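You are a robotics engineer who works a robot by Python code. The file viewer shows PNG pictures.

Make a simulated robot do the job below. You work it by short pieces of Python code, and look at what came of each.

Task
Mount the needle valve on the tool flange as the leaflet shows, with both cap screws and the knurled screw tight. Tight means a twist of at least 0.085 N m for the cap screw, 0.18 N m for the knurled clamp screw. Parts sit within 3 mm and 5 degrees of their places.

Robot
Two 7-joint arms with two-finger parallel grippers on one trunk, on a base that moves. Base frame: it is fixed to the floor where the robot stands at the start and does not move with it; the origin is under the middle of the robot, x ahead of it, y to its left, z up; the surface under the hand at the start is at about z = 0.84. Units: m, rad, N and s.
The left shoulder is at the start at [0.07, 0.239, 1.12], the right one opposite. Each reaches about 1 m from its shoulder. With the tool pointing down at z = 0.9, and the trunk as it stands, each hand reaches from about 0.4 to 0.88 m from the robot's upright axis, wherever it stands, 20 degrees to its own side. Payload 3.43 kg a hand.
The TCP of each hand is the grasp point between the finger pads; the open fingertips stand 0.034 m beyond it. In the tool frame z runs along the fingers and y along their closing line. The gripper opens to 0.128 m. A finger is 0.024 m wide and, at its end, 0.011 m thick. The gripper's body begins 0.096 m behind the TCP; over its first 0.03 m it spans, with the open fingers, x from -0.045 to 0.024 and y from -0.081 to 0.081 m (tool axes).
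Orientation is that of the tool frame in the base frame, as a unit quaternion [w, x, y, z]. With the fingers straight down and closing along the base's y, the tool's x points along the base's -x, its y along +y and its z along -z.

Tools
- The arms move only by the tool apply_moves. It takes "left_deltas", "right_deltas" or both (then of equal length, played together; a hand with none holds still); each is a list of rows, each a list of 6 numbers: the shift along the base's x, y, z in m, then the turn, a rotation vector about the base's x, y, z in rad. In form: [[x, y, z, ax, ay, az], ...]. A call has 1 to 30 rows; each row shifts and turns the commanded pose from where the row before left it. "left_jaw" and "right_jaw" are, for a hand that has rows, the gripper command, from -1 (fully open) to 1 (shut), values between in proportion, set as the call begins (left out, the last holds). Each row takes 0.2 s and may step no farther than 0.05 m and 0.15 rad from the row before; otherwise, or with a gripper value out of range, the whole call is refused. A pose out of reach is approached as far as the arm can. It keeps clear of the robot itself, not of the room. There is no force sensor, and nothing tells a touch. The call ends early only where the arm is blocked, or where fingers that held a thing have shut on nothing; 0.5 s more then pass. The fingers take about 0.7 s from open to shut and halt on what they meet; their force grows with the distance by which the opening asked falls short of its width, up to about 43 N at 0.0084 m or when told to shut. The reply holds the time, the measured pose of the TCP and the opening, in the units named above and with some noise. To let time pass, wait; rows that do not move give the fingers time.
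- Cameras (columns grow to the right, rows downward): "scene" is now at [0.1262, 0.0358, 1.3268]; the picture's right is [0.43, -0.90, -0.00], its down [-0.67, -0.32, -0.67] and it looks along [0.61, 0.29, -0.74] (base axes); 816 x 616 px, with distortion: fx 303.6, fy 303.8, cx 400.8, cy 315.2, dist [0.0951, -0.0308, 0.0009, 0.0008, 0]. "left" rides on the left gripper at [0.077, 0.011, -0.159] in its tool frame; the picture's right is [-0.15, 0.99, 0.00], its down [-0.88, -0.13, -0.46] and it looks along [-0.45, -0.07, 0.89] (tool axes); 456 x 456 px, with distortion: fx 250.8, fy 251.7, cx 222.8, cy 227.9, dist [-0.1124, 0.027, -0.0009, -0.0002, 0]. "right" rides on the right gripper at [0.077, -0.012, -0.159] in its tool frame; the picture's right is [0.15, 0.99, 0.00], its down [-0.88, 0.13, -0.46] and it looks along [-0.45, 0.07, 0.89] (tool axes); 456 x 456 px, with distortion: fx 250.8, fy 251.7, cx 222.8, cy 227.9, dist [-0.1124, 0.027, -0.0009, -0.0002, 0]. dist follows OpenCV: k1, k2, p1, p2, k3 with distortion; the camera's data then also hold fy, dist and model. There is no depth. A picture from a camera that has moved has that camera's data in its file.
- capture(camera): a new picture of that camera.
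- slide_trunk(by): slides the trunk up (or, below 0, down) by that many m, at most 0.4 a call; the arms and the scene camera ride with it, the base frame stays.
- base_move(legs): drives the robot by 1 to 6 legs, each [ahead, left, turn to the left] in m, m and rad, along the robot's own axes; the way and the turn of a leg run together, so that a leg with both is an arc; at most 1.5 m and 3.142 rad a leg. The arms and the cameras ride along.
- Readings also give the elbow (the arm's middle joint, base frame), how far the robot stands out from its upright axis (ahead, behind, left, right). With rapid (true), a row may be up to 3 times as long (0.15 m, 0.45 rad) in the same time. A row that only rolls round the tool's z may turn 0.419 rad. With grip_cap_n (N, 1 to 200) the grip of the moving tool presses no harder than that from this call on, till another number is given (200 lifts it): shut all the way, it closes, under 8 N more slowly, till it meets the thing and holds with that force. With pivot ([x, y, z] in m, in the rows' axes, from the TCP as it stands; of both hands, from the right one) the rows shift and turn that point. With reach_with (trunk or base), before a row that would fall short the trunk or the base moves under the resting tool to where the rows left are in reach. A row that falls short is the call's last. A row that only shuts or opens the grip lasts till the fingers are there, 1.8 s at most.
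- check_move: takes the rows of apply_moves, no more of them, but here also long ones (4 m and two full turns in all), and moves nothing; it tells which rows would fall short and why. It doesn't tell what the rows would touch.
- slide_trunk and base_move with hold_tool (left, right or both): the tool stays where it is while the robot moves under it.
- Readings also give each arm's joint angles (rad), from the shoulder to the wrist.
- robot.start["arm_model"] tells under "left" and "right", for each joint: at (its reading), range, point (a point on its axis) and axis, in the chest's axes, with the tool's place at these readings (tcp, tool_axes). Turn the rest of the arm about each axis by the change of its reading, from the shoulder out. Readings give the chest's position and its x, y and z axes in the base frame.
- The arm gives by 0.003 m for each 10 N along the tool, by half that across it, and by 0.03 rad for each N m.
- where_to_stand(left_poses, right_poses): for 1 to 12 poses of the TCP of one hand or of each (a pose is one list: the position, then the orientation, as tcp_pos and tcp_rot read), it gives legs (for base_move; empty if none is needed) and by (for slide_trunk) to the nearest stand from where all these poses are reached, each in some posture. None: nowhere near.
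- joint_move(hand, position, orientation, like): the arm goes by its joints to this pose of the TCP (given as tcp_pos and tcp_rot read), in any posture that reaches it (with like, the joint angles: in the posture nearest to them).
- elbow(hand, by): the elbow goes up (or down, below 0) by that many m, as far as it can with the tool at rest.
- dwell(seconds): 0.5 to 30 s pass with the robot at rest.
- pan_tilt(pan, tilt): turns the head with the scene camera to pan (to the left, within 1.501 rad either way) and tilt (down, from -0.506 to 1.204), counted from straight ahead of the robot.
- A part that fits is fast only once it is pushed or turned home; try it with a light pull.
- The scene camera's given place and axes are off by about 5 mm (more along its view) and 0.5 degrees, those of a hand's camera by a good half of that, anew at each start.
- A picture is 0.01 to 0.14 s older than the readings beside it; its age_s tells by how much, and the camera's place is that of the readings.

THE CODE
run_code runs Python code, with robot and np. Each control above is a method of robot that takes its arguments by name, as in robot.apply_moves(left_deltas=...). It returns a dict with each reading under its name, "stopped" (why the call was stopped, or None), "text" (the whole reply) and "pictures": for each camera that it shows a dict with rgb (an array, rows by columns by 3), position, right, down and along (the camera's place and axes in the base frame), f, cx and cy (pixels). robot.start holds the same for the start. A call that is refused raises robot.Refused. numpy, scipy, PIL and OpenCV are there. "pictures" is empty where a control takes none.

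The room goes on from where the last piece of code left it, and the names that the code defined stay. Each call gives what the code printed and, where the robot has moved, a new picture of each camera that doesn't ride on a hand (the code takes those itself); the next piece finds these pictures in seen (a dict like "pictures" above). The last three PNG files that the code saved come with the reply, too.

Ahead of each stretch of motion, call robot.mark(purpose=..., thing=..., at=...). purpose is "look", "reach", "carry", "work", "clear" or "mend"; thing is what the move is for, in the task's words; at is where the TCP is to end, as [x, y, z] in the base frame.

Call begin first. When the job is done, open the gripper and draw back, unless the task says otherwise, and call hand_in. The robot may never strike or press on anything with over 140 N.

Request:
begin()

```text
The code runs in /workdir/runs/start0.
clock: 0.0
left_tcp_pos: [0.2917, 0.1641, 0.3465]
left_tcp_rot: [0.328, 0.105, 0.938, -0.051]
left_gripper_width: 0.128
left_joint angles: [-0.518, 0.094, -0.222, 1.552, -0.012, -0.346, 0.016]
left_elbow: [-0.114, 0.2714, 0.7339]
right_tcp_pos: [0.3595, 0.0296, 1.2555]
right_tcp_rot: [-0.001, 0.0, 1.0, 0.0]
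right_gripper_width: 0.1281
right_joint angles: [2.046, 0.103, -1.0, 1.763, -0.925, 2.009, -1.192]
right_elbow: [0.4447, -0.2553, 1.3313]
trunk travel left (down, up): [-0.6, 0.34]
robot x, y, heading: [0.0034, -0.0029, 0.001]
stands out: [0.528, 0.299, 0.337, 0.329]
chest position: [0.0023, -0.0002, 1.1192]
chest axes: [[1.0, 0.0, -0.0019], [0.0, 1.0, -0.0005], [0.0019, 0.0005, 1.0]]
head pan, tilt: [0.445, 0.829]
at 0 s; pictures: scene
```

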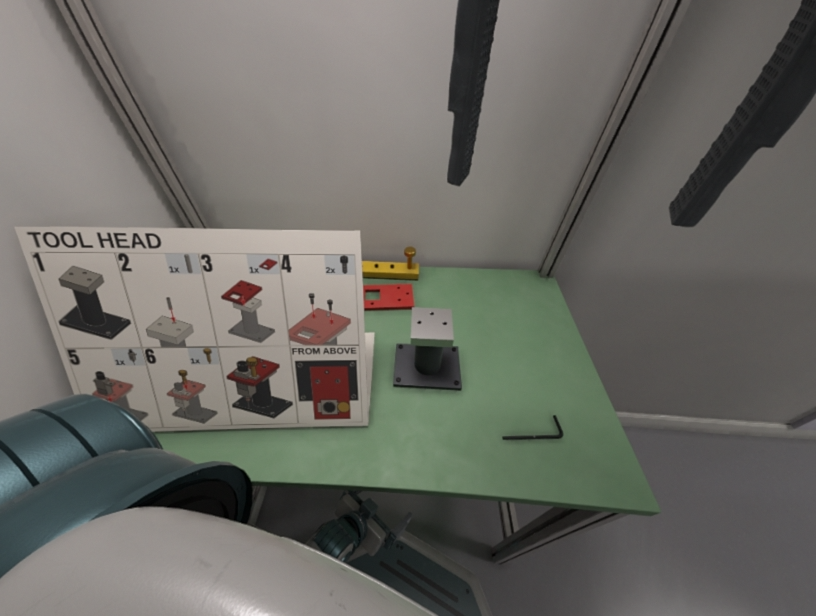

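```python
import cv2, os
from PIL import Image
s=robot.start
print(s.keys())
print(s['text'])
for k,v in s['pictures'].items():
    print(k,{a:b for a,b in v.items() if a!='rgb'})
print(s['arm_model'])
def save(rgb,name,box=None,scale=1):
    im=Image.fromarray(np.asarray(rgb).astype(np.uint8))
    if box: im=im.crop(box)
    if scale!=1: im=im.resize((int(im.width*scale),int(im.height*scale)),Image.BICUBIC)
    im.save(name)
sc=s['pictures']['scene']
save(sc['rgb'],'a.png',(0,210,400,450),4)
save(sc['rgb'],'b.png',(340,220,600,460),5)
r=robot.capture(camera='right'); print(r.keys()); 
save(r['pictures']['right']['rgb'],'c.png',None,2)
```

```text
dict_keys(['stopped', 'text', 'clock', 'left_tcp_pos', 'left_tcp_rot', 'left_gripper_width', 'left_joint angles', 'left_elbow', 'right_tcp_pos', 'right_tcp_rot', 'right_gripper_width', 'right_joint angles', 'right_elbow', 'trunk travel left (down, up)', 'robot x, y, heading', 'stands out', 'chest position', 'chest axes', 'head pan, tilt', 'pictures', 'arm_model'])
clock: 0.0
left_tcp_pos: [0.2917, 0.1641, 0.3465]
left_tcp_rot: [0.328, 0.105, 0.938, -0.051]
left_gripper_width: 0.128
left_joint angles: [-0.518, 0.094, -0.222, 1.552, -0.012, -0.346, 0.016]
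left_elbow: [-0.114, 0.2714, 0.7339]
right_tcp_pos: [0.3595, 0.0296, 1.2555]
right_tcp_rot: [-0.001, 0.0, 1.0, 0.0]
right_gripper_width: 0.1281
right_joint angles: [2.046, 0.103, -1.0, 1.763, -0.925, 2.009, -1.192]
right_elbow: [0.4447, -0.2553, 1.3313]
trunk travel left (down, up): [-0.6, 0.34]
robot x, y, heading: [0.0034, -0.0029, 0.001]
stands out: [0.528, 0.299, 0.337, 0.329]
chest position: [0.0023, -0.0002, 1.1192]
chest axes: [[1.0, 0.0, -0.0019], [0.0, 1.0, -0.0005], [0.0019, 0.0005, 1.0]]
head pan, tilt: [0.445, 0.829]
scene {'position': array([0.1262, 0.0358, 1.3268]), 'right': array([ 4.309e-01, -9.024e-01, -4.000e-04]), 'down': array([-0.6661, -0.3178, -0.6747]), 'along': array([ 0.6088,  0.291 , -0.7381]), 'f': 303.6, 'cx': 400.8, 'cy': 315.2, 'fy': 303.8, 'dist': array([ 0.0951, -0.0308,  0.0009,  0.0008,  0.    ]), 'model': 'radial', 'age_s': 0.089}
right {'position': array([0.2831, 0.019 , 1.4133]), 'right': array([-1.463e-01,  9.892e-01,  9.000e-04]), 'down': array([0.8809, 0.1298, 0.4551]), 'along': array([ 0.4501,  0.0675, -0.8904]), 'f': 250.8, 'cx': 222.8, 'cy': 227.9, 'fy': 251.7, 'dist': array([-0.1124,  0.027 , -0.0009, -0.0002,  0.    ]), 'model': 'radial', 'age_s': 0.074}
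left {'position': array([0.1393, 0.2138, 0.4215]), 'right': array([0.3398, 0.9384, 0.063 ]), 'down': array([ 0.3654, -0.1934,  0.9105]), 'along': array([ 0.8667, -0.2864, -0.4086]), 'f': 250.8, 'cx': 222.8, 'cy': 227.9, 'fy': 251.7, 'dist': array([-0.1124,  0.027 , -0.0009, -0.0002,  0.    ]), 'model': 'radial', 'age_s': 0.086}
{'left': {'at': [-0.51819, 0.09442, -0.22078, 1.5509, -0.01169, -0.34558, 0.01536], 'range': [[-1.15192, 2.96706], [-0.40143, 2.56563], [-2.56563, 2.56563], [0.03491, 2.51327], [-2.86234, 2.86234], [-2.00713, 2.00713], [-3.00197, 3.00197]], 'point': [[0.0679, 0.1628, 0.0006], [0.0679, 0.2389, 0.0006], [0.0047, 0.2511, -0.1107], [-0.1153, 0.2724, -0.3866], [-0.0427, 0.2523, -0.4702], [0.1469, 0.2029, -0.5885], [0.1804, 0.1938, -0.6312]], 'axis': [[0.0, -1.0, -0.0005], [0.8696, 0.0002, -0.4938], [0.4916, -0.0947, 0.8657], [-0.2359, -0.9714, 0.0277], [-0.8283, 0.2159, 0.517], [-0.2419, -0.9701, 0.0177], [-0.6082, 0.1658, 0.7763]], 'slides': [False, False, False, False, False, False, False], 'tcp': [0.2905, 0.1638, -0.7717], 'tool_axes': [[-0.7597, 0.1621, -0.6298], [0.2303, 0.9727, -0.0273], [0.6082, -0.1658, -0.7763]]}, 'right': {'at': [2.045, 0.10332, -0.9992, 1.76226, -0.92572, 2.00905, -1.19223], 'range': [[-1.15192, 2.96706], [-0.40143, 2.56563], [-2.56563, 2.56563], [0.03491, 2.51327], [-2.86234, 2.86234], [-2.00713, 2.00713], [-3.00197, 3.00197]], 'point': [[0.0679, -0.1638, 0.0004], [0.0679, -0.24, 0.0004], [0.1815, -0.2532, 0.059], [0.4411, -0.2569, 0.2127], [0.4321, -0.1645, 0.2762], [0.3552, 0.0279, 0.3734], [0.3554, 0.028, 0.3184]], 'axis': [[0.0, -1.0, -0.0005], [0.4584, 0.0004, -0.8888], [0.884, -0.1034, 0.4559], [-0.4351, -0.5384, 0.7217], [-0.336, 0.8407, 0.4246], [-0.9291, -0.3698, -0.0029], [0.0026, 0.0013, -1.0]], 'slides': [False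, False, False, False, False, False, False], 'tcp': [0.3559, 0.0282, 0.1374], 'tool_axes': [[-1.0, -0.0002, -0.0026], [-0.0002, 1.0, 0.0013], [0.0026, 0.0013, -1.0]]}}
dict_keys(['stopped', 'text', 'taken', 'pictures'])
at 0 s; pictures: a.png, b.png, c.png
```

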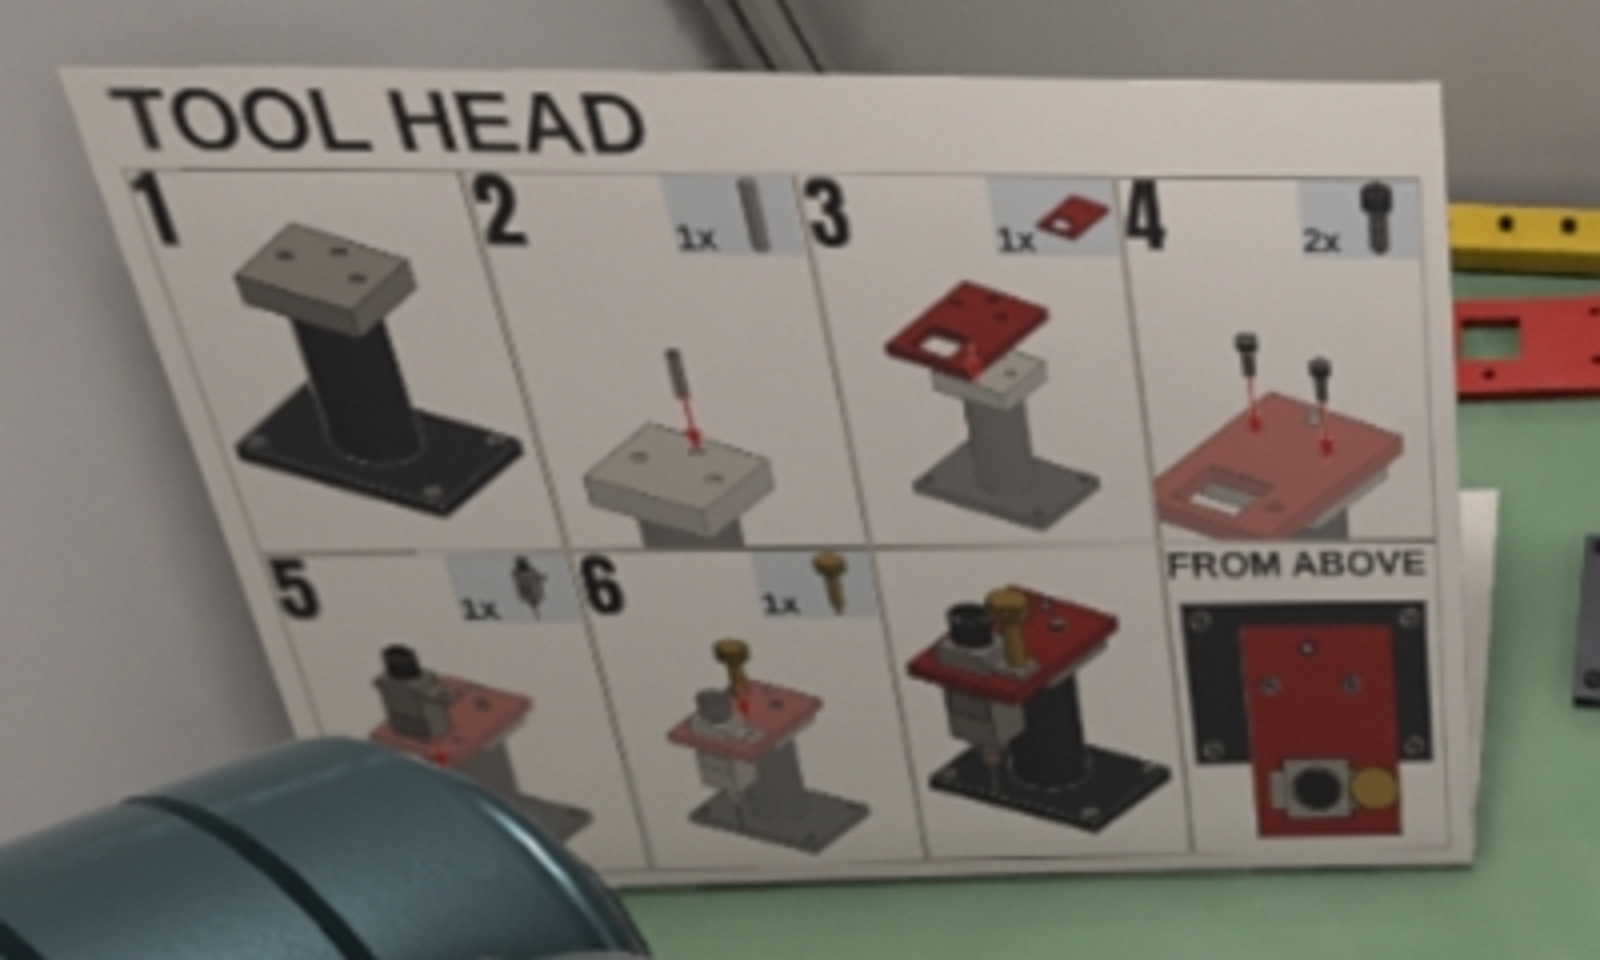

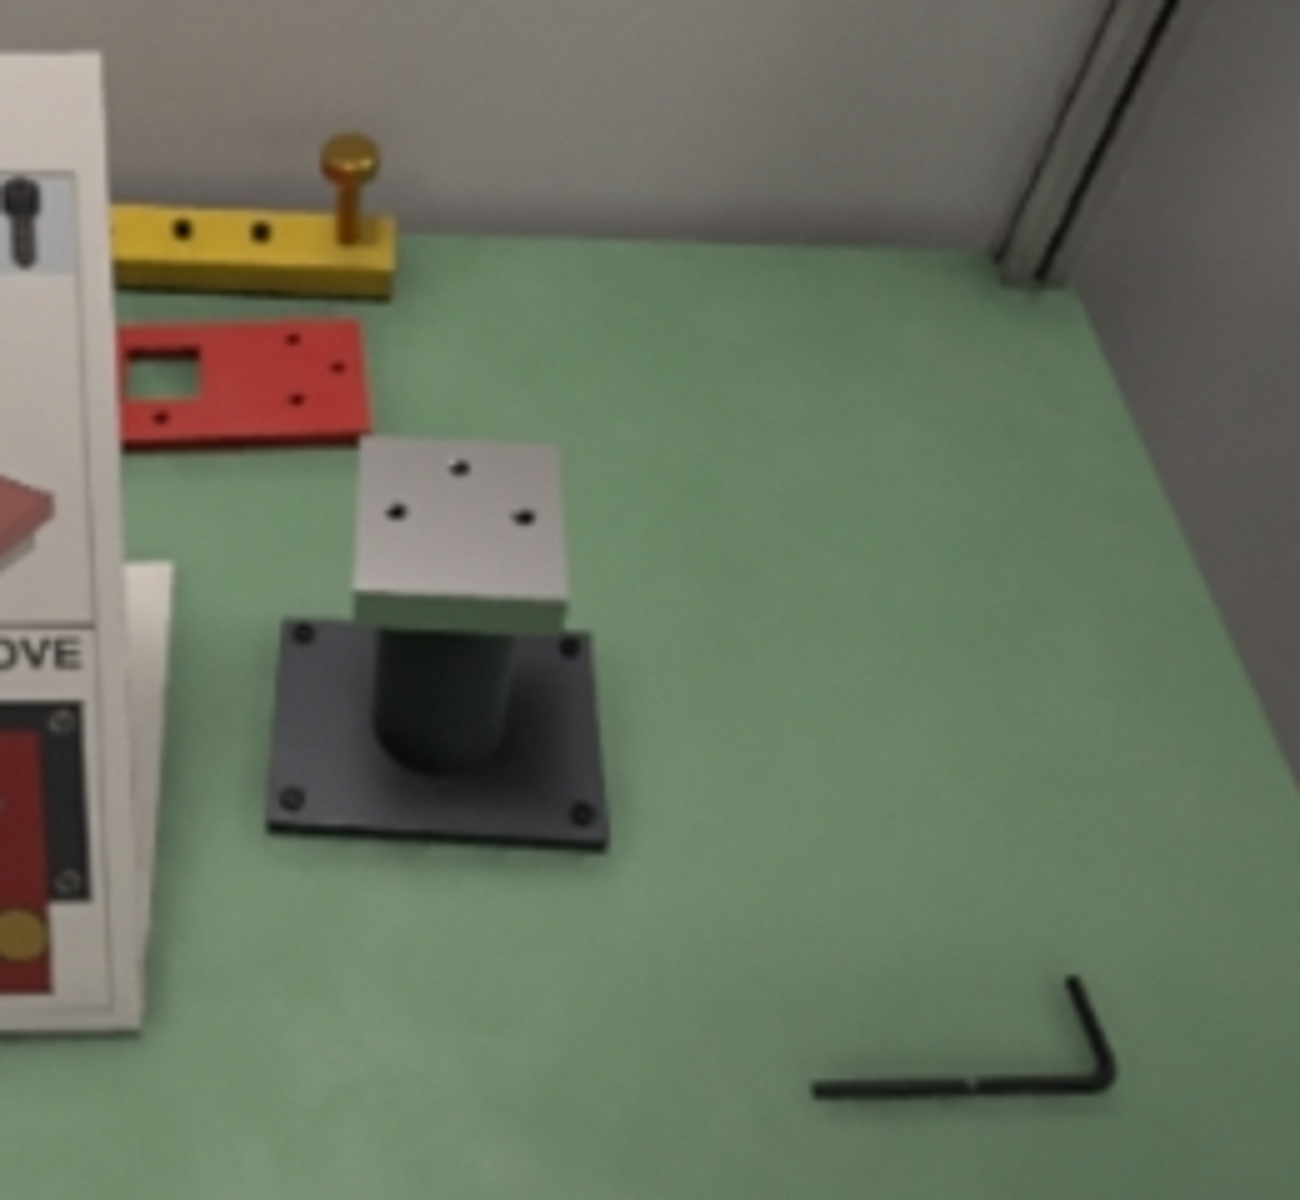

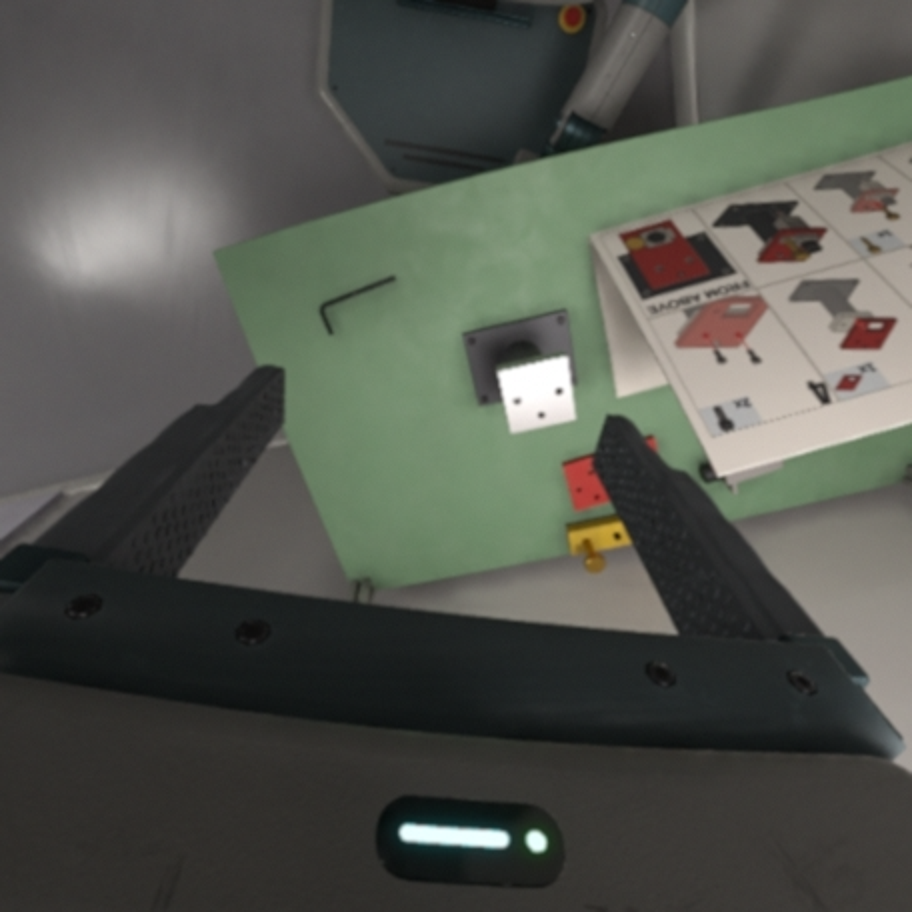

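```python
from scipy.spatial.transform import Rotation as Rot
from scipy.optimize import least_squares
np.set_printoptions(precision=4,suppress=True,linewidth=160)
def Kof(c): return np.array([[c['f'],0,c['cx']],[0,c.get('fy',c['f']),c['cy']],[0,0,1.]])
def Rof(c):
    M=np.array([c['right'],c['down'],c['along']]).T
    u,_,vt=np.linalg.svd(M); return u@vt
def ray(c,uv):
    p=cv2.undistortPointsIter(np.array(uv,float).reshape(-1,1,2),Kof(c),np.array(c['dist']),None,None,(3,100,1e-10)).reshape(-1,2)
    d=np.c_[p,np.ones(len(p))]@Rof(c).T
    d/=np.linalg.norm(d,axis=1)[:,None]
    return d if np.ndim(uv)>1 else d[0]
def onz(c,uv,z):
    d=ray(c,uv); o=np.array(c['position'])
    return o+d*((z-o[2])/d[...,2:3])
def proj(c,P):
    P=np.array(P,float); Q=(P.reshape(-1,3)-c['position'])@Rof(c)
    uv=cv2.projectPoints(Q,np.zeros(3),np.zeros(3),Kof(c),np.array(c['dist']))[0].reshape(-1,2)
    return uv if P.ndim>1 else uv[0]
def tri(obs):
    A=np.zeros((3,3));b=np.zeros(3)
    for c,uv in obs:
        d=ray(c,uv);M=np.eye(3)-np.outer(d,d);A+=M;b+=M@c['position']
    P=np.linalg.solve(A,b)
    return P,[np.round(proj(c,P)-uv,2) for c,uv in obs]
def crop(c,box,scale,name,grid=10,pts=None):
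    rgb=np.asarray(c['rgb']).astype(np.uint8)
    x0,y0,x1,y1=box
    im=np.array(Image.fromarray(rgb).crop(box).resize(((x1-x0)*scale,(y1-y0)*scale),Image.BICUBIC))
    im=np.ascontiguousarray(im)
    if grid:
        for x in range(-(-x0//grid)*grid,x1,grid):
            X=int((x-x0+.5)*scale); cv2.line(im,(X,0),(X,8),(255,255,0),1); cv2.putText(im,str(x),(X-12,20),0,.4,(255,255,0),1)
            for y in range(-(-y0//grid)*grid,y1,grid):
                cv2.circle(im,(X,int((y-y0+.5)*scale)),1,(0,255,255),-1)
        for y in range(-(-y0//grid)*grid,y1,grid):
            Y=int((y-y0+.5)*scale); cv2.line(im,(0,Y),(8,Y),(255,255,0),1); cv2.putText(im,str(y),(10,Y+4),0,.4,(255,255,0),1)
    if pts is not None:
        for p in np.array(pts).reshape(-1,2):
            cv2.drawMarker(im,(int((p[0]-x0+.5)*scale),int((p[1]-y0+.5)*scale)),(255,0,255),cv2.MARKER_CROSS,7,1)
    Image.fromarray(im).save(name)
S0=sc; R0=r['pictures']['right']
def sb(x,y): return (340+x/5-.5,220+y/5-.5)
def rb(x,y): return (x/2-.5,y/2-.5)
for n,a,b in [('dowel hole',sb(460,467),rb(541,414)),('left hole',sb(397,511),rb(559,391)),('right hole',sb(524,517),rb(517,401)),
 ('key long end',sb(812,1090),rb(395,278)),('key short end',sb(1072,978),rb(331,333)),('knurl',sb(350,155),rb(595,564)),
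 ('table corner',(659,513),rb(214,252)),('leaflet top right',(360,230),rb(722,476)),('leaflet bot right',(368,426),rb(592,235)),('leaflet back',sb(173,563),rb(617,398)),
 ('plate corner',sb(358,321),rb(577,510)),('plate corner2',sb(371,432),rb(563,464))]:
    print(n,*tri([(S0,a),(R0,b)]))
for p in [(420,267),(545,272),(659,513),(250,482),(160,432)]: print(p,onz(S0,p,0.84))
print(onz(S0,(16,227),1.05))
crop(R0,(260,190,456,310),7,'a.png')
```

```text
dowel hole [0.4505 0.136  0.9652] [array([-0.22, -0.11]), array([-0.2 , -0.04])]
left hole [0.4255 0.1477 0.9638] [array([-0.41, -0.21]), array([-0.38, -0.08])]
right hole [0.4422 0.1108 0.9618] [array([-0.3 , -0.15]), array([-0.27, -0.06])]
key long end [ 0.3639 -0.0262  0.8371] [array([-0.05, -0.03]), array([-0.03, -0.01])]
key short end [ 0.4332 -0.0917  0.8446] [array([0.09, 0.04]), array([0.06, 0.02])]
knurl [0.6658 0.2711 0.9057] [array([0.07, 0.04]), array([0.07, 0.02])]
table corner [ 0.3624 -0.2324  0.8296] [array([-0.5 , -0.28]), array([-0.23, -0.09])]
leaflet top right [0.4254 0.2411 1.1043] [array([-1.58, -1.08]), array([-1.75, -0.35])]
leaflet bot right [0.2864 0.1743 0.8412] [array([-1.73, -1.05]), array([-1.5 , -0.28])]
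leaflet back [0.4634 0.2588 0.837 ] [array([-0.09, -0.05]), array([-0.08, -0.01])]
plate corner [0.6228 0.2471 0.8478] [array([-0.33, -0.18]), array([-0.33, -0.08])]
plate corner2 [0.5562 0.2102 0.8504] [array([-0.05, -0.03]), array([-0.05, -0.01])]
(420, 267) [0.6979 0.2551 0.84  ]
(545, 272) [ 0.8079 -0.0279  0.84  ]
(659, 513) [ 0.3574 -0.2273  0.84  ]
(250, 482) [0.1492 0.2827 0.84  ]
(160, 432) [0.146  0.4594 0.84  ]
[0.266  0.7588 1.05  ]
at 0 s; pictures: a.png
```

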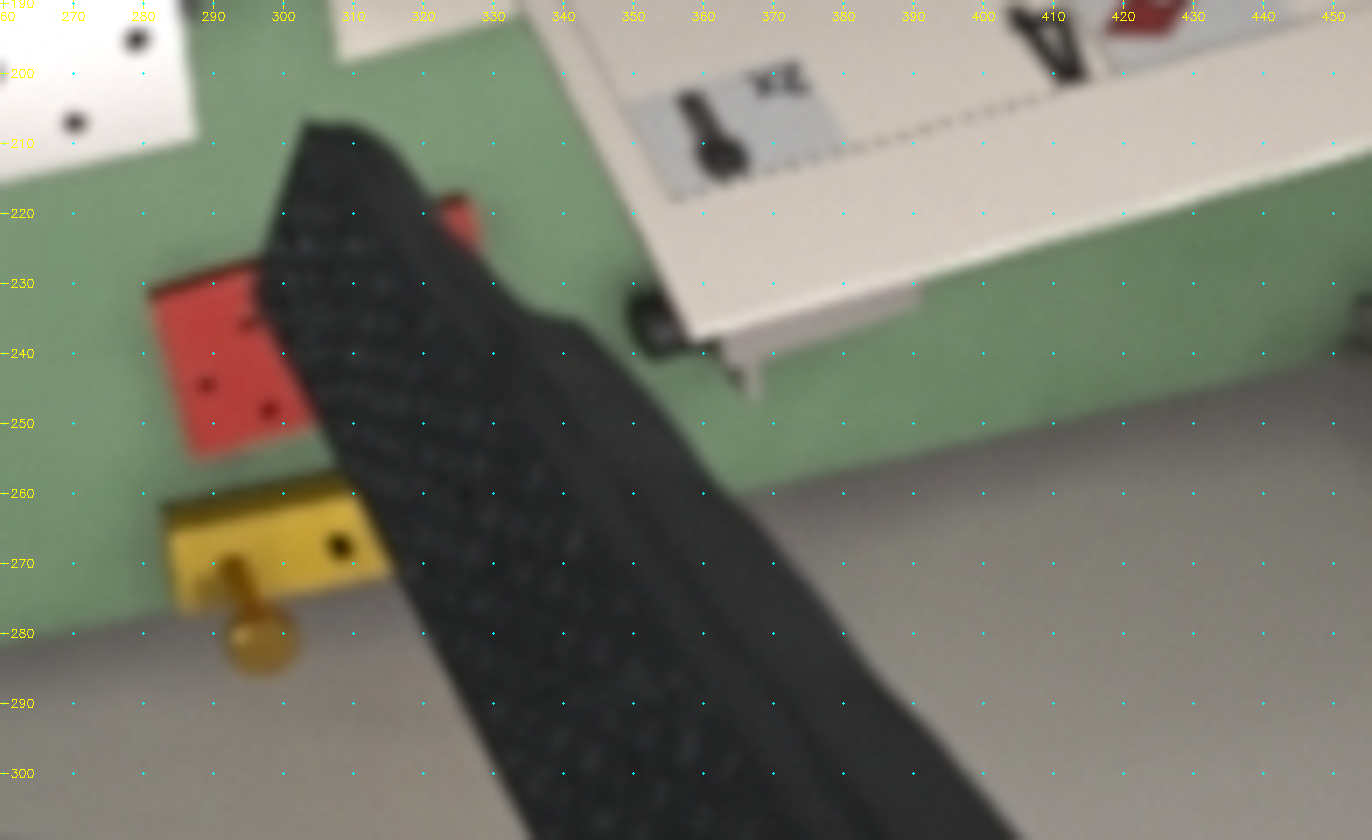

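```python
TH=np.radians(22.2); U=np.array([np.cos(TH),np.sin(TH),0]); V=np.array([-np.sin(TH),np.cos(TH),0]); Z=np.array([0,0,1.])
T2B=np.array([U,V,Z]).T
def tb(p): return np.array(p)@T2B      # base -> table
def bt(p): return np.array(p)@T2B.T    # table -> base
for p in [(625,427),(700,432),(810,440)]: print('wall foot',tb(onz(S0,p,0.0)))
for p in [(495,560)]: print('leg foot',tb(onz(S0,p,0.0)))
for p in [(350,235),(367,246),(391,232)]: print('valve',tb(onz(R0,p,0.865)))
L0=robot.capture(camera='left')['pictures']['left']
save(L0['rgb'],'a.png',None,2)
save(np.clip(S0['rgb']*1.8,0,255),'b.png',(220,460,680,616),3)
save(np.clip(R0['rgb']*1.5,0,255),'c.png',(100,0,456,150),4)
def q2R(q): return Rot.from_quat([q[1],q[2],q[3],q[0]]).as_matrix()
def R2q(R): x,y,z,w=Rot.from_matrix(R).as_quat(); return [w,x,y,z]
Rdown=np.array([[-1,0,0],[0,1,0],[0,0,-1.]])
def Rz(a): return Rot.from_rotvec([0,0,a]).as_matrix()
poses=[list(bt(p))+R2q(Rz(TH)@Rdown) for p in [(0.72,0.11,0.9),(0.66,0.2,0.88),(0.46,-0.044,1.0),(0.35,-0.2,0.88)]]
print(robot.where_to_stand(right_poses=[[float(x) for x in p] for p in poses])['text'])
```

```text
wall foot [ 0.7514 -0.9374  0.    ]
wall foot [ 0.7551 -1.2291  0.    ]
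wall foot [ 0.7512 -1.65    0.    ]
leg foot [ 0.2643 -0.3182  0.    ]
valve [0.6396 0.1567 0.865 ]
valve [0.6855 0.2033 0.865 ]
valve [0.6584 0.2676 0.865 ]
legs: [[0.15, 0.15, 0.0], [0.0, 0.0, 0.262]]
by: 0.3
at 0 s; pictures: scene, a.png, b.png, c.png
```

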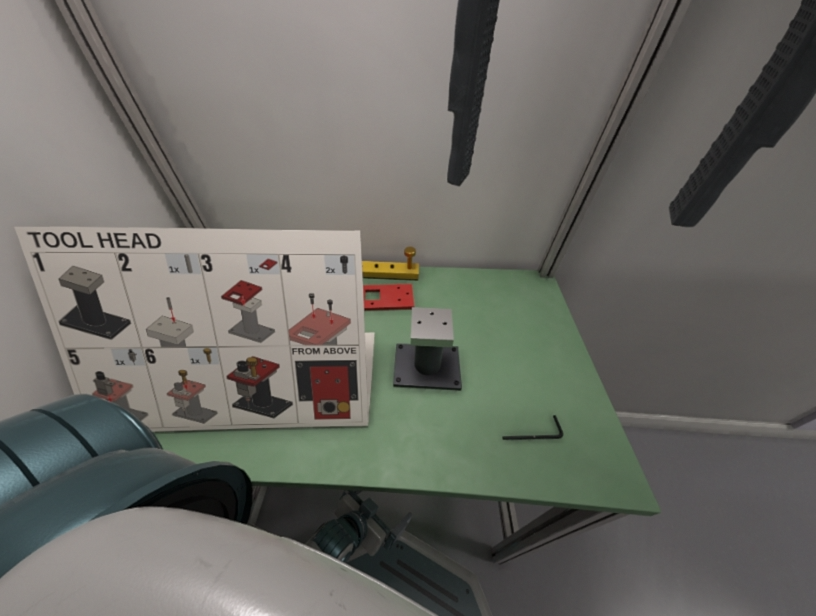

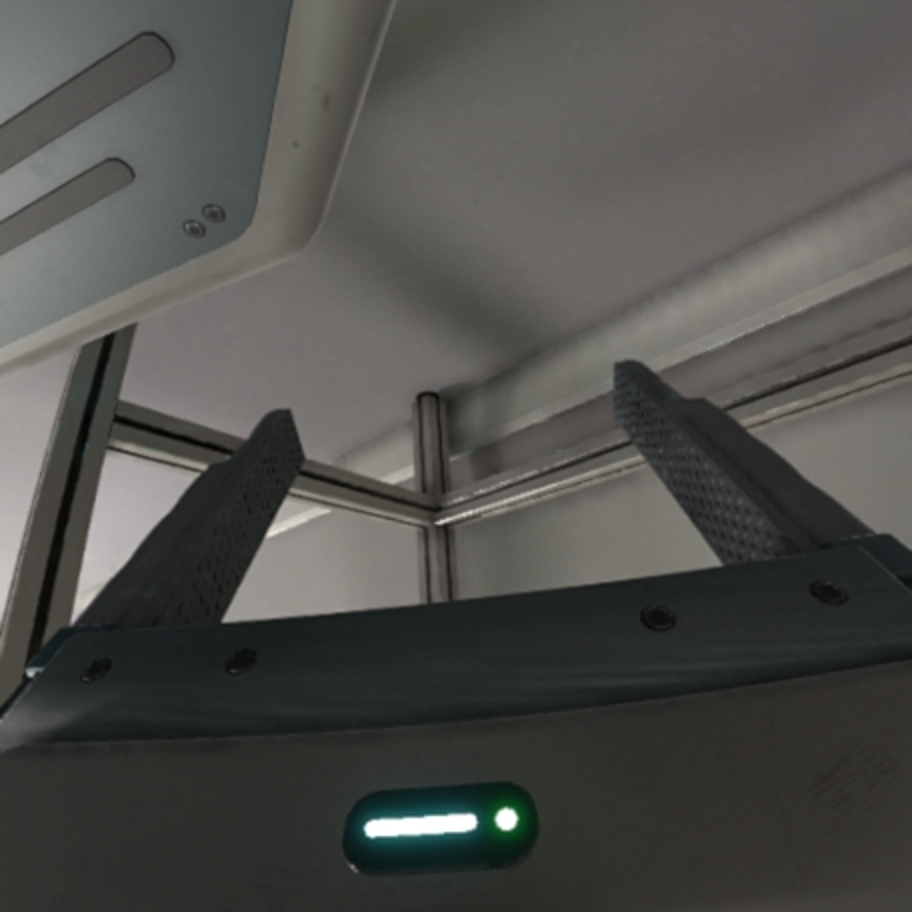

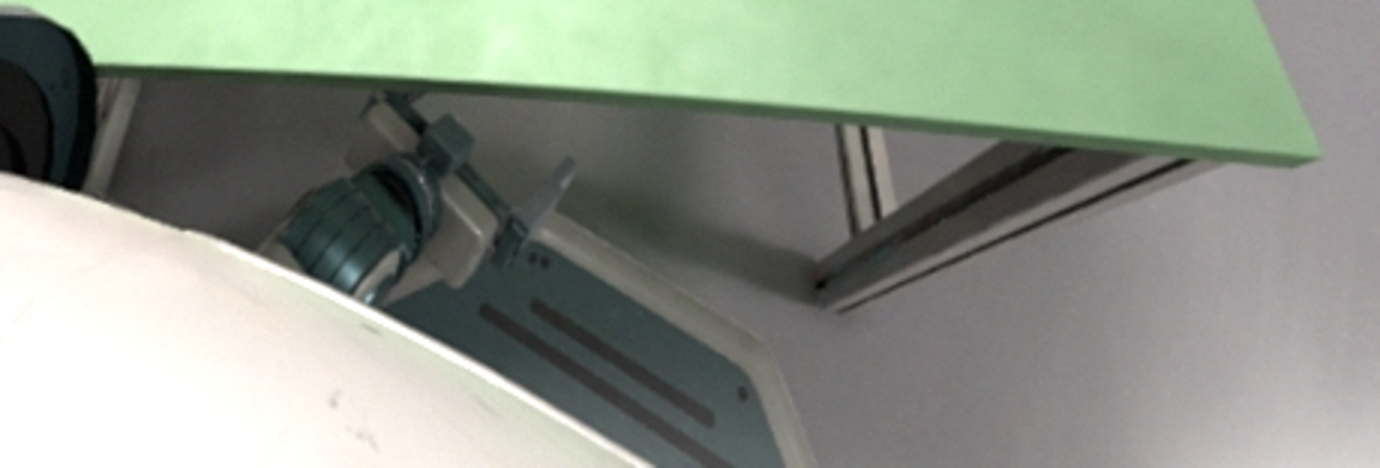

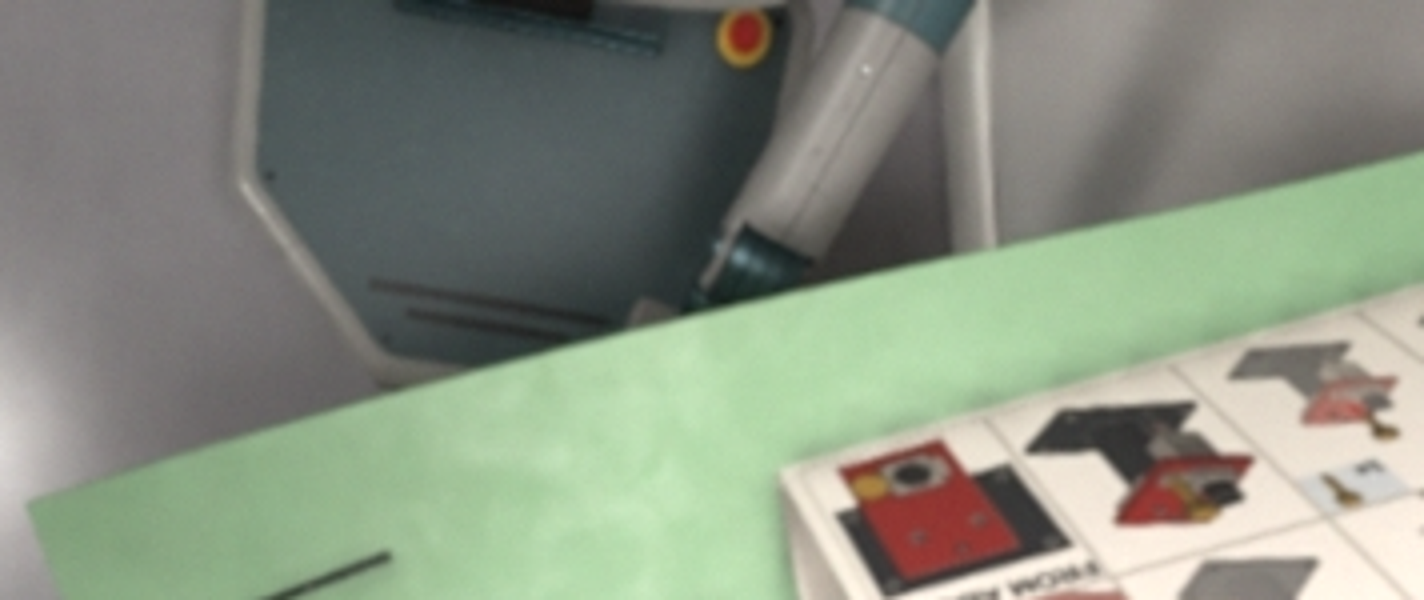

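```python
AM=robot.start['arm_model']
def fk(q,side='right'):
    m=AM[side]; R=np.eye(3); t=np.zeros(3); pts=[]; axs=[]
    for i in range(7):
        p=np.array(m['point'][i]); a=np.array(m['axis'][i]); a=a/np.linalg.norm(a)
        pts.append(R@p+t); axs.append(R@a)
        Ri=Rot.from_rotvec(a*(q[i]-m['at'][i])).as_matrix()
        t=R@(p-Ri@p)+t; R=R@Ri
    A=np.array(m['tool_axes']).T; u,_,vt=np.linalg.svd(A)
    return R@np.array(m['tcp'])+t, R@(u@vt), np.array(pts), np.array(axs)
RNG=np.array(AM['right']['range'])
def Rx(a): return Rot.from_rotvec([a,0,0]).as_matrix()
def Ry(a): return Rot.from_rotvec([0,a,0]).as_matrix()
D=np.radians
def track(q,p1,R1,cp,cR,n=30):
    # differential IK along a straight line (chest frame cp,cR)
    q=np.array(q,float); p0,R0_,_,_=fk(q); p1=cR.T@(p1-cp); R1=cR.T@R1
    rv=Rot.from_matrix(R1@R0_.T).as_rotvec(); out=[]
    for s in np.linspace(0,1,n+1)[1:]:
        pt=p0+s*(p1-p0); Rt=Rot.from_rotvec(rv*s).as_matrix()@R0_
        for it in range(4):
            p,R,pts,axs=fk(q)
            e=np.r_[pt-p,Rot.from_matrix(Rt@R.T).as_rotvec()]
            J=np.r_[np.cross(axs,p-pts).T,axs.T]
            q=np.clip(q+J.T@np.linalg.solve(J@J.T+1e-5*np.eye(6),e),RNG[:,0],RNG[:,1])
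        out.append(q.copy())
    p,R,pts,axs=fk(q)
    return q,np.linalg.norm(p-p1),out
LEAF=np.array([[a[0]+(b[0]-a[0])*s,v,a[1]+(b[1]-a[1])*s] for a,b in [((0.331,0.84),(0.485,1.105)),((0.527,0.84),(0.46,1.06))] for s in np.linspace(0,1,20) for v in np.linspace(0.055,0.5,30)])
def seg_d(P,a,b):
    s=np.clip((P-a)@(b-a)/((b-a)@(b-a)),0,1); return np.linalg.norm(P-a-s[:,None]*(b-a),axis=1).min()
q0=np.array(robot.start['right_joint angles'])
seq=[('mid',(0.5,-0.1,1.12),Rdown),('over',(0.66,-0.03,1.02),Ry(D(-12))@Rdown),('pin',(0.715,0.11,0.91),Ry(D(-12))@Rdown),('over',(0.66,-0.03,1.02),Ry(D(-12))@Rdown),('fl',(0.46,-0.044,1.01),Ry(D(-12))@Rdown),
 ('plate',(0.635,0.04,0.876),Rz(D(-90))@Rdown),('fl2',(0.43,-0.044,1.0),Rdown),('over',(0.62,-0.03,1.02),Rz(D(-90))@Rdown),('valve',(0.655,0.16,0.87),Rx(D(50))@Rz(D(-90))@Rdown),('up',(0.62,-0.04,1.08),Rz(D(-60))@Rdown),('vput',(0.37,-0.04,1.12),Ry(D(-40))@Rdown),('vput',(0.37,-0.04,1.0),Ry(D(-40))@Rdown),('key',(0.34,-0.2,0.876),Rz(D(-90))@Rdown)]
for bu,bv,ph,dz in [(0,0.05,0,0.15),(-0.03,0.05,15,0.2),(-0.05,0.0,20,0.25),(-0.03,0.0,15,0.2)]:
    cp=np.array([bu,bv,1.119+dz]); cR=Rz(D(ph)); q=q0.copy(); print('stand',bu,bv,ph,dz)
    lp,_,lpts,_=fk(robot.start['left_joint angles'],'left'); print(' left wrist',cR@lpts[5]+cp,'tcp',cR@lp+cp)
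    for n,p,R in seq:
        q,e,out=track(q,np.array(p),R,cp,cR,15)
        _,_,pts,_=fk(q); pts=pts@cR.T+cp
        print('  %6s'%n,np.round(q,2),'err %.3f'%e,'elb',np.round(pts[3],2),'leaf %.3f'%min(seg_d(LEAF,pts[3],pts[5]),seg_d(LEAF,pts[1],pts[3]),seg_d(LEAF,pts[5],np.array(p))))
```

```text
stand 0 0.05 0 0.15
 left wrist [0.1471 0.2522 0.6808] tcp [0.2908 0.2128 0.4978]
     mid [ 1.45  0.61 -1.15  2.08 -1.49  1.92 -1.67] err 0.000 elb [ 0.44 -0.41  1.24] leaf 0.156
    over [ 1.36  0.41 -1.31  1.67 -1.95  1.69 -1.95] err 0.000 elb [ 0.47 -0.33  1.19] leaf 0.175
     pin [ 1.27  0.03 -1.41  1.14 -2.09  1.48 -2.06] err 0.000 elb [ 0.48 -0.17  1.15] leaf 0.127
    over [ 1.36  0.41 -1.31  1.67 -1.95  1.69 -1.95] err 0.000 elb [ 0.47 -0.33  1.19] leaf 0.175
      fl [ 1.26  0.51 -1.32  2.32 -1.91  1.86 -1.43] err 0.000 elb [ 0.44 -0.37  1.16] leaf 0.099
   plate [ 1.06  0.18 -1.18  1.39 -2.12  1.73 -0.51] err 0.000 elb [ 0.45 -0.24  1.07] leaf 0.115
     fl2 [ 1.19  0.5  -1.24  2.27 -1.74  1.89 -1.45] err 0.000 elb [ 0.44 -0.37  1.13] leaf 0.099
    over [ 1.24  0.35 -1.11  1.63 -1.87  1.92 -0.41] err 0.000 elb [ 0.46 -0.31  1.15] leaf 0.160
   valve [ 0.82  0.16 -0.88  1.26 -1.78  1.14 -0.92] err 0.000 elb [ 0.39 -0.23  0.99] leaf 0.131
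      up [ 1.36  0.37 -1.12  1.64 -1.76  1.95 -0.91] err 0.000 elb [ 0.47 -0.32  1.2 ] leaf 0.165
    vput [ 1.74  0.24 -1.54  2.51 -1.85  2.01 -0.64] err 0.074 elb [ 0.49 -0.26  1.34] leaf 0.143
    vput [ 1.57  0.17 -2.05  2.51 -2.37  2.01 -0.55] err 0.076 elb [ 0.5  -0.23  1.25] leaf 0.106
     key [ 1.18  1.   -1.73  2.5  -2.09  1.46 -0.02] err 0.000 elb [ 0.31 -0.53  1.16] leaf 0.255
stand -0.03 0.05 15 0.2
 left wrist [0.0598 0.2834 0.7308] tcp [0.2088 0.2825 0.5478]
     mid [ 1.3   0.96 -1.11  2.21 -1.55  1.85 -1.66] err 0.000 elb [ 0.44 -0.42  1.26] leaf 0.156
    over [ 1.22  0.74 -1.24  1.79 -2.01  1.64 -1.91] err 0.000 elb [ 0.48 -0.34  1.21] leaf 0.175
     pin [ 1.16  0.36 -1.33  1.28 -2.15  1.46 -1.99] err 0.000 elb [ 0.5  -0.18  1.16] leaf 0.137
    over [ 1.21  0.74 -1.24  1.79 -2.01  1.64 -1.91] err 0.000 elb [ 0.48 -0.34  1.21] leaf 0.175
      fl [ 1.09  0.83 -1.27  2.41 -2.04  1.8  -1.41] err 0.000 elb [ 0.45 -0.38  1.18] leaf 0.099
   plate [ 0.93  0.48 -1.08  1.48 -2.14  1.66 -0.48] err 0.000 elb [ 0.46 -0.25  1.1 ] leaf 0.115
     fl2 [ 1.03  0.82 -1.19  2.36 -1.85  1.8  -1.45] err 0.000 elb [ 0.44 -0.38  1.17] leaf 0.099
    over [ 1.09  0.68 -1.02  1.76 -1.9   1.85 -0.38] err 0.000 elb [ 0.47 -0.32  1.17] leaf 0.160
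   valve [ 0.7   0.43 -0.78  1.31 -1.72  1.03 -0.95] err 0.000 elb [ 0.4  -0.25  1.03] leaf 0.131
      up [ 1.21  0.71 -1.04  1.78 -1.79  1.9  -0.88] err 0.000 elb [ 0.48 -0.33  1.21] leaf 0.165
    vput [ 1.7   0.47 -1.84  2.51 -2.05  2.01 -0.46] err 0.114 elb [ 0.52 -0.22  1.36] leaf 0.143
    vput [ 1.54  0.32 -2.36  2.51 -2.56  2.01 -0.33] err 0.089 elb [ 0.53 -0.17  1.28] leaf 0.106
     key [ 1.27  1.24 -2.09  2.48 -2.31  1.2   0.11] err 0.000 elb [ 0.35 -0.51  1.25] leaf 0.255
stand -0.05 0.0 20 0.25
 left wrist [0.0191 0.2403 0.7808] tcp [0.1676 0.2525 0.5978]
     mid [ 1.24  0.97 -1.19  2.19 -1.66  1.76 -1.61] err 0.000 elb [ 0.45 -0.43  1.29] leaf 0.156
    over [ 1.18  0.74 -1.3   1.71 -2.06  1.55 -1.87] err 0.000 elb [ 0.48 -0.34  1.25] leaf 0.175
     pin [ 1.13  0.33 -1.36  1.09 -2.16  1.34 -2.  ] err 0.000 elb [ 0.49 -0.17  1.2 ] leaf 0.138
    over [ 1.18  0.74 -1.3   1.71 -2.06  1.55 -1.87] err 0.000 elb [ 0.48 -0.34  1.25] leaf 0.175
      fl [ 1.04  0.81 -1.36  2.32 -2.16  1.73 -1.37] err 0.000 elb [ 0.46 -0.38  1.22] leaf 0.099
   plate [ 0.9   0.45 -1.09  1.33 -2.18  1.56 -0.49] err 0.000 elb [ 0.45 -0.24  1.13] leaf 0.115
     fl2 [ 0.98  0.81 -1.27  2.26 -1.97  1.71 -1.43] err 0.000 elb [ 0.45 -0.38  1.2 ] leaf 0.099
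    over [ 1.03  0.68 -1.04  1.68 -1.97  1.77 -0.37] err 0.000 elb [ 0.47 -0.33  1.2 ] leaf 0.160
   valve [ 0.69  0.39 -0.77  1.13 -1.69  0.94 -1.06] err 0.000 elb [ 0.4  -0.24  1.07] leaf 0.131
      up [ 1.14  0.72 -1.07  1.73 -1.86  1.82 -0.86] err 0.000 elb [ 0.48 -0.34  1.24] leaf 0.165
    vput [ 1.6   0.39 -1.99  2.51 -2.21  2.01 -0.4 ] err 0.082 elb [ 0.53 -0.19  1.37] leaf 0.143
    vput [ 1.4   0.33 -2.32  2.51 -2.61  2.01 -0.38] err 0.033 elb [ 0.51 -0.17  1.28] leaf 0.106
     key [ 1.06  1.15 -1.98  2.38 -2.4   1.19  0.22] err 0.000 elb [ 0.39 -0.5   1.26] leaf 0.255
stand -0.03 0.0 15 0.2
 left wrist [0.0598 0.2334 0.7308] tcp [0.2088 0.2325 0.5478]
     mid [ 1.35  0.84 -1.17  2.18 -1.56  1.85 -1.57] err 0.000 elb [ 0.47 -0.42  1.26] leaf 0.156
    over [ 1.26  0.64 -1.3   1.73 -2.    1.63 -1.85] err 0.000 elb [ 0.49 -0.35  1.22] leaf 0.175
     pin [ 1.2   0.25 -1.38  1.16 -2.13  1.43 -1.98] err 0.000 elb [ 0.5  -0.18  1.17] leaf 0.139
    over [ 1.26  0.64 -1.3   1.73 -2.    1.63 -1.85] err 0.000 elb [ 0.49 -0.35  1.22] leaf 0.175
      fl [ 1.15  0.69 -1.34  2.35 -2.03  1.82 -1.33] err 0.000 elb [ 0.47 -0.37  1.19] leaf 0.099
   plate [ 0.98  0.38 -1.12  1.4  -2.14  1.65 -0.44] err 0.000 elb [ 0.47 -0.25  1.1 ] leaf 0.115
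     fl2 [ 1.08  0.69 -1.25  2.3  -1.85  1.81 -1.37] err 0.000 elb [ 0.47 -0.37  1.17] leaf 0.099
    over [ 1.13  0.58 -1.07  1.7  -1.91  1.85 -0.33] err 0.000 elb [ 0.49 -0.33  1.17] leaf 0.160
   valve [ 0.74  0.35 -0.82  1.25 -1.76  1.   -0.92] err 0.000 elb [ 0.41 -0.26  1.03] leaf 0.131
      up [ 1.25  0.61 -1.09  1.73 -1.8   1.89 -0.82] err 0.000 elb [ 0.5  -0.34  1.22] leaf 0.165
    vput [ 1.71  0.28 -1.81  2.51 -1.96  2.01 -0.39] err 0.078 elb [ 0.52 -0.19  1.37] leaf 0.143
    vput [ 1.52  0.2  -2.23  2.51 -2.42  2.01 -0.32] err 0.055 elb [ 0.52 -0.16  1.28] leaf 0.106
     key [ 1.17  1.1  -1.95  2.49 -2.29  1.31  0.22] err 0.000 elb [ 0.39 -0.52  1.22] leaf 0.255
at 0 s; pictures: none, as the robot has not moved
```

```python
seq2=[s for s in seq[:10]]+[('vput',(0.37,-0.04,1.12),Ry(D(-30))@Rdown),('vput',(0.37,-0.04,1.0),Ry(D(-30))@Rdown),seq[-1]]
seq2[8]=('valve',(0.655,0.15,0.87),Rx(D(60))@Rz(D(-90))@Rdown)
for bu,bv,ph,dz in [(-0.04,0.03,8,0.22),(-0.02,0.05,0,0.2),(-0.05,0.02,12,0.25),(-0.04,0.04,10,0.3)]:
    cp=np.array([bu,bv,1.119+dz]); cR=Rz(D(ph)); q=q0.copy(); print('stand',bu,bv,ph,dz)
    lp,_,lpts,_=fk(robot.start['left_joint angles'],'left'); print(' left wrist',cR@lpts[5]+cp,'tcp',cR@lp+cp)
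    for n,p,R in seq2:
        q,e,out=track(q,np.array(p),R,cp,cR,15)
        _,_,pts,_=fk(q); pts=pts@cR.T+cp
        print('  %6s'%n,np.round(q,2),'err %.3f'%e,'elb',np.round(pts[3],2),'leaf %.3f'%min(seg_d(LEAF,pts[3],pts[5]),seg_d(LEAF,pts[1],pts[3]),seg_d(LEAF,pts[5],np.array(p))))
for p in [(160,44),(196,93),(335,62)]: print('base corner',onz(R0,p,0.27))
import inspect
print([m for m in dir(robot) if not m.startswith('_')])
print(robot.check_move(right_deltas=[[0.1,0,-0.1,0,0,0]])['text'])
```

```text
stand -0.04 0.03 8 0.22
 left wrist [0.0776 0.2507 0.7508] tcp [0.2253 0.2317 0.5678]
     mid [ 1.33  0.75 -1.21  2.08 -1.63  1.83 -1.71] err 0.000 elb [ 0.42 -0.42  1.27] leaf 0.156
    over [ 1.26  0.52 -1.33  1.61 -2.03  1.58 -1.97] err 0.000 elb [ 0.45 -0.33  1.23] leaf 0.175
     pin [ 1.19  0.1  -1.4   0.98 -2.13  1.36 -2.11] err 0.000 elb [ 0.46 -0.15  1.19] leaf 0.123
    over [ 1.26  0.52 -1.33  1.61 -2.03  1.58 -1.97] err 0.000 elb [ 0.45 -0.33  1.23] leaf 0.175
      fl [ 1.14  0.64 -1.37  2.26 -2.09  1.76 -1.48] err 0.000 elb [ 0.42 -0.38  1.19] leaf 0.099
   plate [ 0.98  0.25 -1.13  1.24 -2.19  1.61 -0.58] err 0.000 elb [ 0.43 -0.23  1.12] leaf 0.115
     fl2 [ 1.07  0.63 -1.28  2.2  -1.9   1.79 -1.52] err 0.000 elb [ 0.42 -0.38  1.17] leaf 0.099
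    over [ 1.12  0.46 -1.07  1.57 -1.99  1.84 -0.47] err 0.000 elb [ 0.44 -0.31  1.18] leaf 0.160
   valve [ 0.72  0.2  -0.7   0.99 -1.58  1.05 -1.32] err 0.000 elb [ 0.36 -0.22  1.04] leaf 0.132
      up [ 1.23  0.49 -1.1   1.61 -1.87  1.87 -0.96] err 0.000 elb [ 0.46 -0.32  1.22] leaf 0.165
    vput [ 1.46  0.45 -1.53  2.51 -2.01  2.01 -0.86] err 0.050 elb [ 0.48 -0.3   1.3 ] leaf 0.143
    vput [ 1.26  0.47 -1.85  2.51 -2.48  1.93 -0.93] err 0.028 elb [ 0.45 -0.31  1.21] leaf 0.106
     key [ 0.8   1.06 -1.48  2.36 -2.24  1.44 -0.09] err 0.000 elb [ 0.28 -0.53  1.18] leaf 0.255
stand -0.02 0.05 0 0.2
 left wrist [0.1271 0.2522 0.7308] tcp [0.2708 0.2128 0.5478]
     mid [ 1.38  0.61 -1.21  2.04 -1.6   1.86 -1.75] err 0.000 elb [ 0.41 -0.41  1.26] leaf 0.156
    over [ 1.3   0.39 -1.35  1.58 -2.01  1.6  -2.01] err 0.000 elb [ 0.44 -0.32  1.22] leaf 0.175
     pin [ 1.22 -0.02 -1.42  0.96 -2.12  1.38 -2.15] err 0.000 elb [ 0.45 -0.15  1.18] leaf 0.117
    over [ 1.3   0.39 -1.35  1.58 -2.01  1.6  -2.01] err 0.000 elb [ 0.44 -0.32  1.22] leaf 0.175
      fl [ 1.19  0.53 -1.38  2.24 -2.04  1.78 -1.52] err 0.000 elb [ 0.41 -0.38  1.18] leaf 0.099
   plate [ 1.02  0.14 -1.17  1.23 -2.19  1.65 -0.61] err 0.000 elb [ 0.42 -0.22  1.1 ] leaf 0.115
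     fl2 [ 1.12  0.51 -1.29  2.19 -1.87  1.83 -1.56] err 0.000 elb [ 0.4  -0.37  1.16] leaf 0.099
    over [ 1.17  0.33 -1.1   1.54 -1.98  1.87 -0.51] err 0.000 elb [ 0.44 -0.3   1.17] leaf 0.160
   valve [ 0.75  0.1  -0.74  0.99 -1.61  1.1  -1.3 ] err 0.000 elb [ 0.36 -0.21  1.02] leaf 0.132
      up [ 1.28  0.36 -1.12  1.57 -1.86  1.9  -0.99] err 0.000 elb [ 0.45 -0.31  1.22] leaf 0.165
    vput [ 1.48  0.36 -1.47  2.51 -1.95  2.01 -0.93] err 0.045 elb [ 0.46 -0.31  1.29] leaf 0.143
    vput [ 1.28  0.39 -1.8   2.51 -2.43  1.94 -1.  ] err 0.032 elb [ 0.44 -0.32  1.2 ] leaf 0.106
     key [ 0.83  0.97 -1.42  2.37 -2.19  1.54 -0.19] err 0.000 elb [ 0.25 -0.52  1.14] leaf 0.255
stand -0.05 0.02 12 0.25
 left wrist [0.0519 0.2484 0.7808] tcp [0.2006 0.2397 0.5978]
     mid [ 1.28  0.82 -1.22  2.1  -1.68  1.78 -1.7 ] err 0.000 elb [ 0.43 -0.42  1.29] leaf 0.156
    over [ 1.21  0.58 -1.33  1.6  -2.06  1.54 -1.95] err 0.000 elb [ 0.46 -0.33  1.25] leaf 0.175
     pin [ 1.16  0.15 -1.39  0.94 -2.15  1.31 -2.11] err 0.000 elb [ 0.46 -0.15  1.2 ] leaf 0.125
    over [ 1.21  0.58 -1.33  1.6  -2.06  1.54 -1.95] err 0.000 elb [ 0.46 -0.33  1.25] leaf 0.175
      fl [ 1.08  0.7  -1.38  2.24 -2.15  1.72 -1.47] err 0.000 elb [ 0.42 -0.38  1.21] leaf 0.099
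   plate [ 0.94  0.3  -1.11  1.21 -2.21  1.56 -0.59] err 0.000 elb [ 0.43 -0.22  1.14] leaf 0.115
     fl2 [ 1.02  0.69 -1.29  2.19 -1.97  1.74 -1.52] err 0.000 elb [ 0.42 -0.38  1.19] leaf 0.099
    over [ 1.06  0.52 -1.06  1.57 -2.02  1.79 -0.47] err 0.000 elb [ 0.44 -0.31  1.2 ] leaf 0.160
   valve [ 0.7   0.23 -0.66  0.91 -1.54  1.02 -1.4 ] err 0.000 elb [ 0.37 -0.21  1.06] leaf 0.132
      up [ 1.18  0.56 -1.09  1.62 -1.9   1.83 -0.95] err 0.000 elb [ 0.46 -0.33  1.24] leaf 0.165
    vput [ 1.39  0.5  -1.6   2.51 -2.13  2.01 -0.85] err 0.050 elb [ 0.48 -0.29  1.3 ] leaf 0.143
    vput [ 1.2   0.53 -1.89  2.51 -2.57  1.91 -0.92] err 0.015 elb [ 0.45 -0.31  1.22] leaf 0.106
     key [ 0.75  1.08 -1.5   2.32 -2.31  1.36 -0.06] err 0.000 elb [ 0.3  -0.52  1.2 ] leaf 0.255
stand -0.04 0.04 10 0.3
 left wrist [0.0698 0.2647 0.8308] tcp [0.2181 0.2509 0.6478]
     mid [ 1.2   0.83 -1.27  2.1  -1.77  1.71 -1.75] err 0.000 elb [ 0.41 -0.42  1.32] leaf 0.156
    over [ 1.15  0.57 -1.37  1.58 -2.11  1.46 -1.97] err 0.000 elb [ 0.45 -0.32  1.27] leaf 0.175
     pin [ 1.1   0.12 -1.41  0.87 -2.18  1.23 -2.15] err 0.000 elb [ 0.45 -0.14  1.23] leaf 0.126
    over [ 1.15  0.57 -1.37  1.58 -2.11  1.46 -1.97] err 0.000 elb [ 0.45 -0.32  1.27] leaf 0.175
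      fl [ 1.    0.7  -1.43  2.21 -2.27  1.64 -1.52] err 0.000 elb [ 0.4  -0.38  1.24] leaf 0.099
   plate [ 0.88  0.26 -1.11  1.13 -2.27  1.48 -0.66] err 0.000 elb [ 0.41 -0.21  1.16] leaf 0.115
     fl2 [ 0.94  0.69 -1.34  2.15 -2.07  1.66 -1.59] err 0.000 elb [ 0.4  -0.38  1.22] leaf 0.099
    over [ 0.98  0.5  -1.06  1.55 -2.09  1.74 -0.53] err 0.000 elb [ 0.43 -0.3   1.22] leaf 0.160
   valve [ 0.69  0.15 -0.63  0.72 -1.51  1.04 -1.6 ] err 0.000 elb [ 0.37 -0.18  1.11] leaf 0.132
      up [ 1.09  0.55 -1.1   1.62 -1.97  1.78 -0.99] err 0.000 elb [ 0.44 -0.32  1.26] leaf 0.165
    vput [ 1.21  0.54 -1.65  2.51 -2.38  2.01 -0.98] err 0.051 elb [ 0.46 -0.31  1.28] leaf 0.143
    vput [ 1.05  0.57 -1.91  2.49 -2.76  1.86 -1.04] err 0.000 elb [ 0.42 -0.33  1.22] leaf 0.106
     key [ 0.62  1.05 -1.46  2.21 -2.39  1.29 -0.15] err 0.000 elb [ 0.27 -0.51  1.23] leaf 0.255
base corner [ 0.1025 -0.2543  0.27  ]
base corner [ 0.2618 -0.0946  0.27  ]
base corner [0.0553 0.4439 0.27  ]
['Refused', 'start']
every row is in reach
at 0 s; pictures: scene
```

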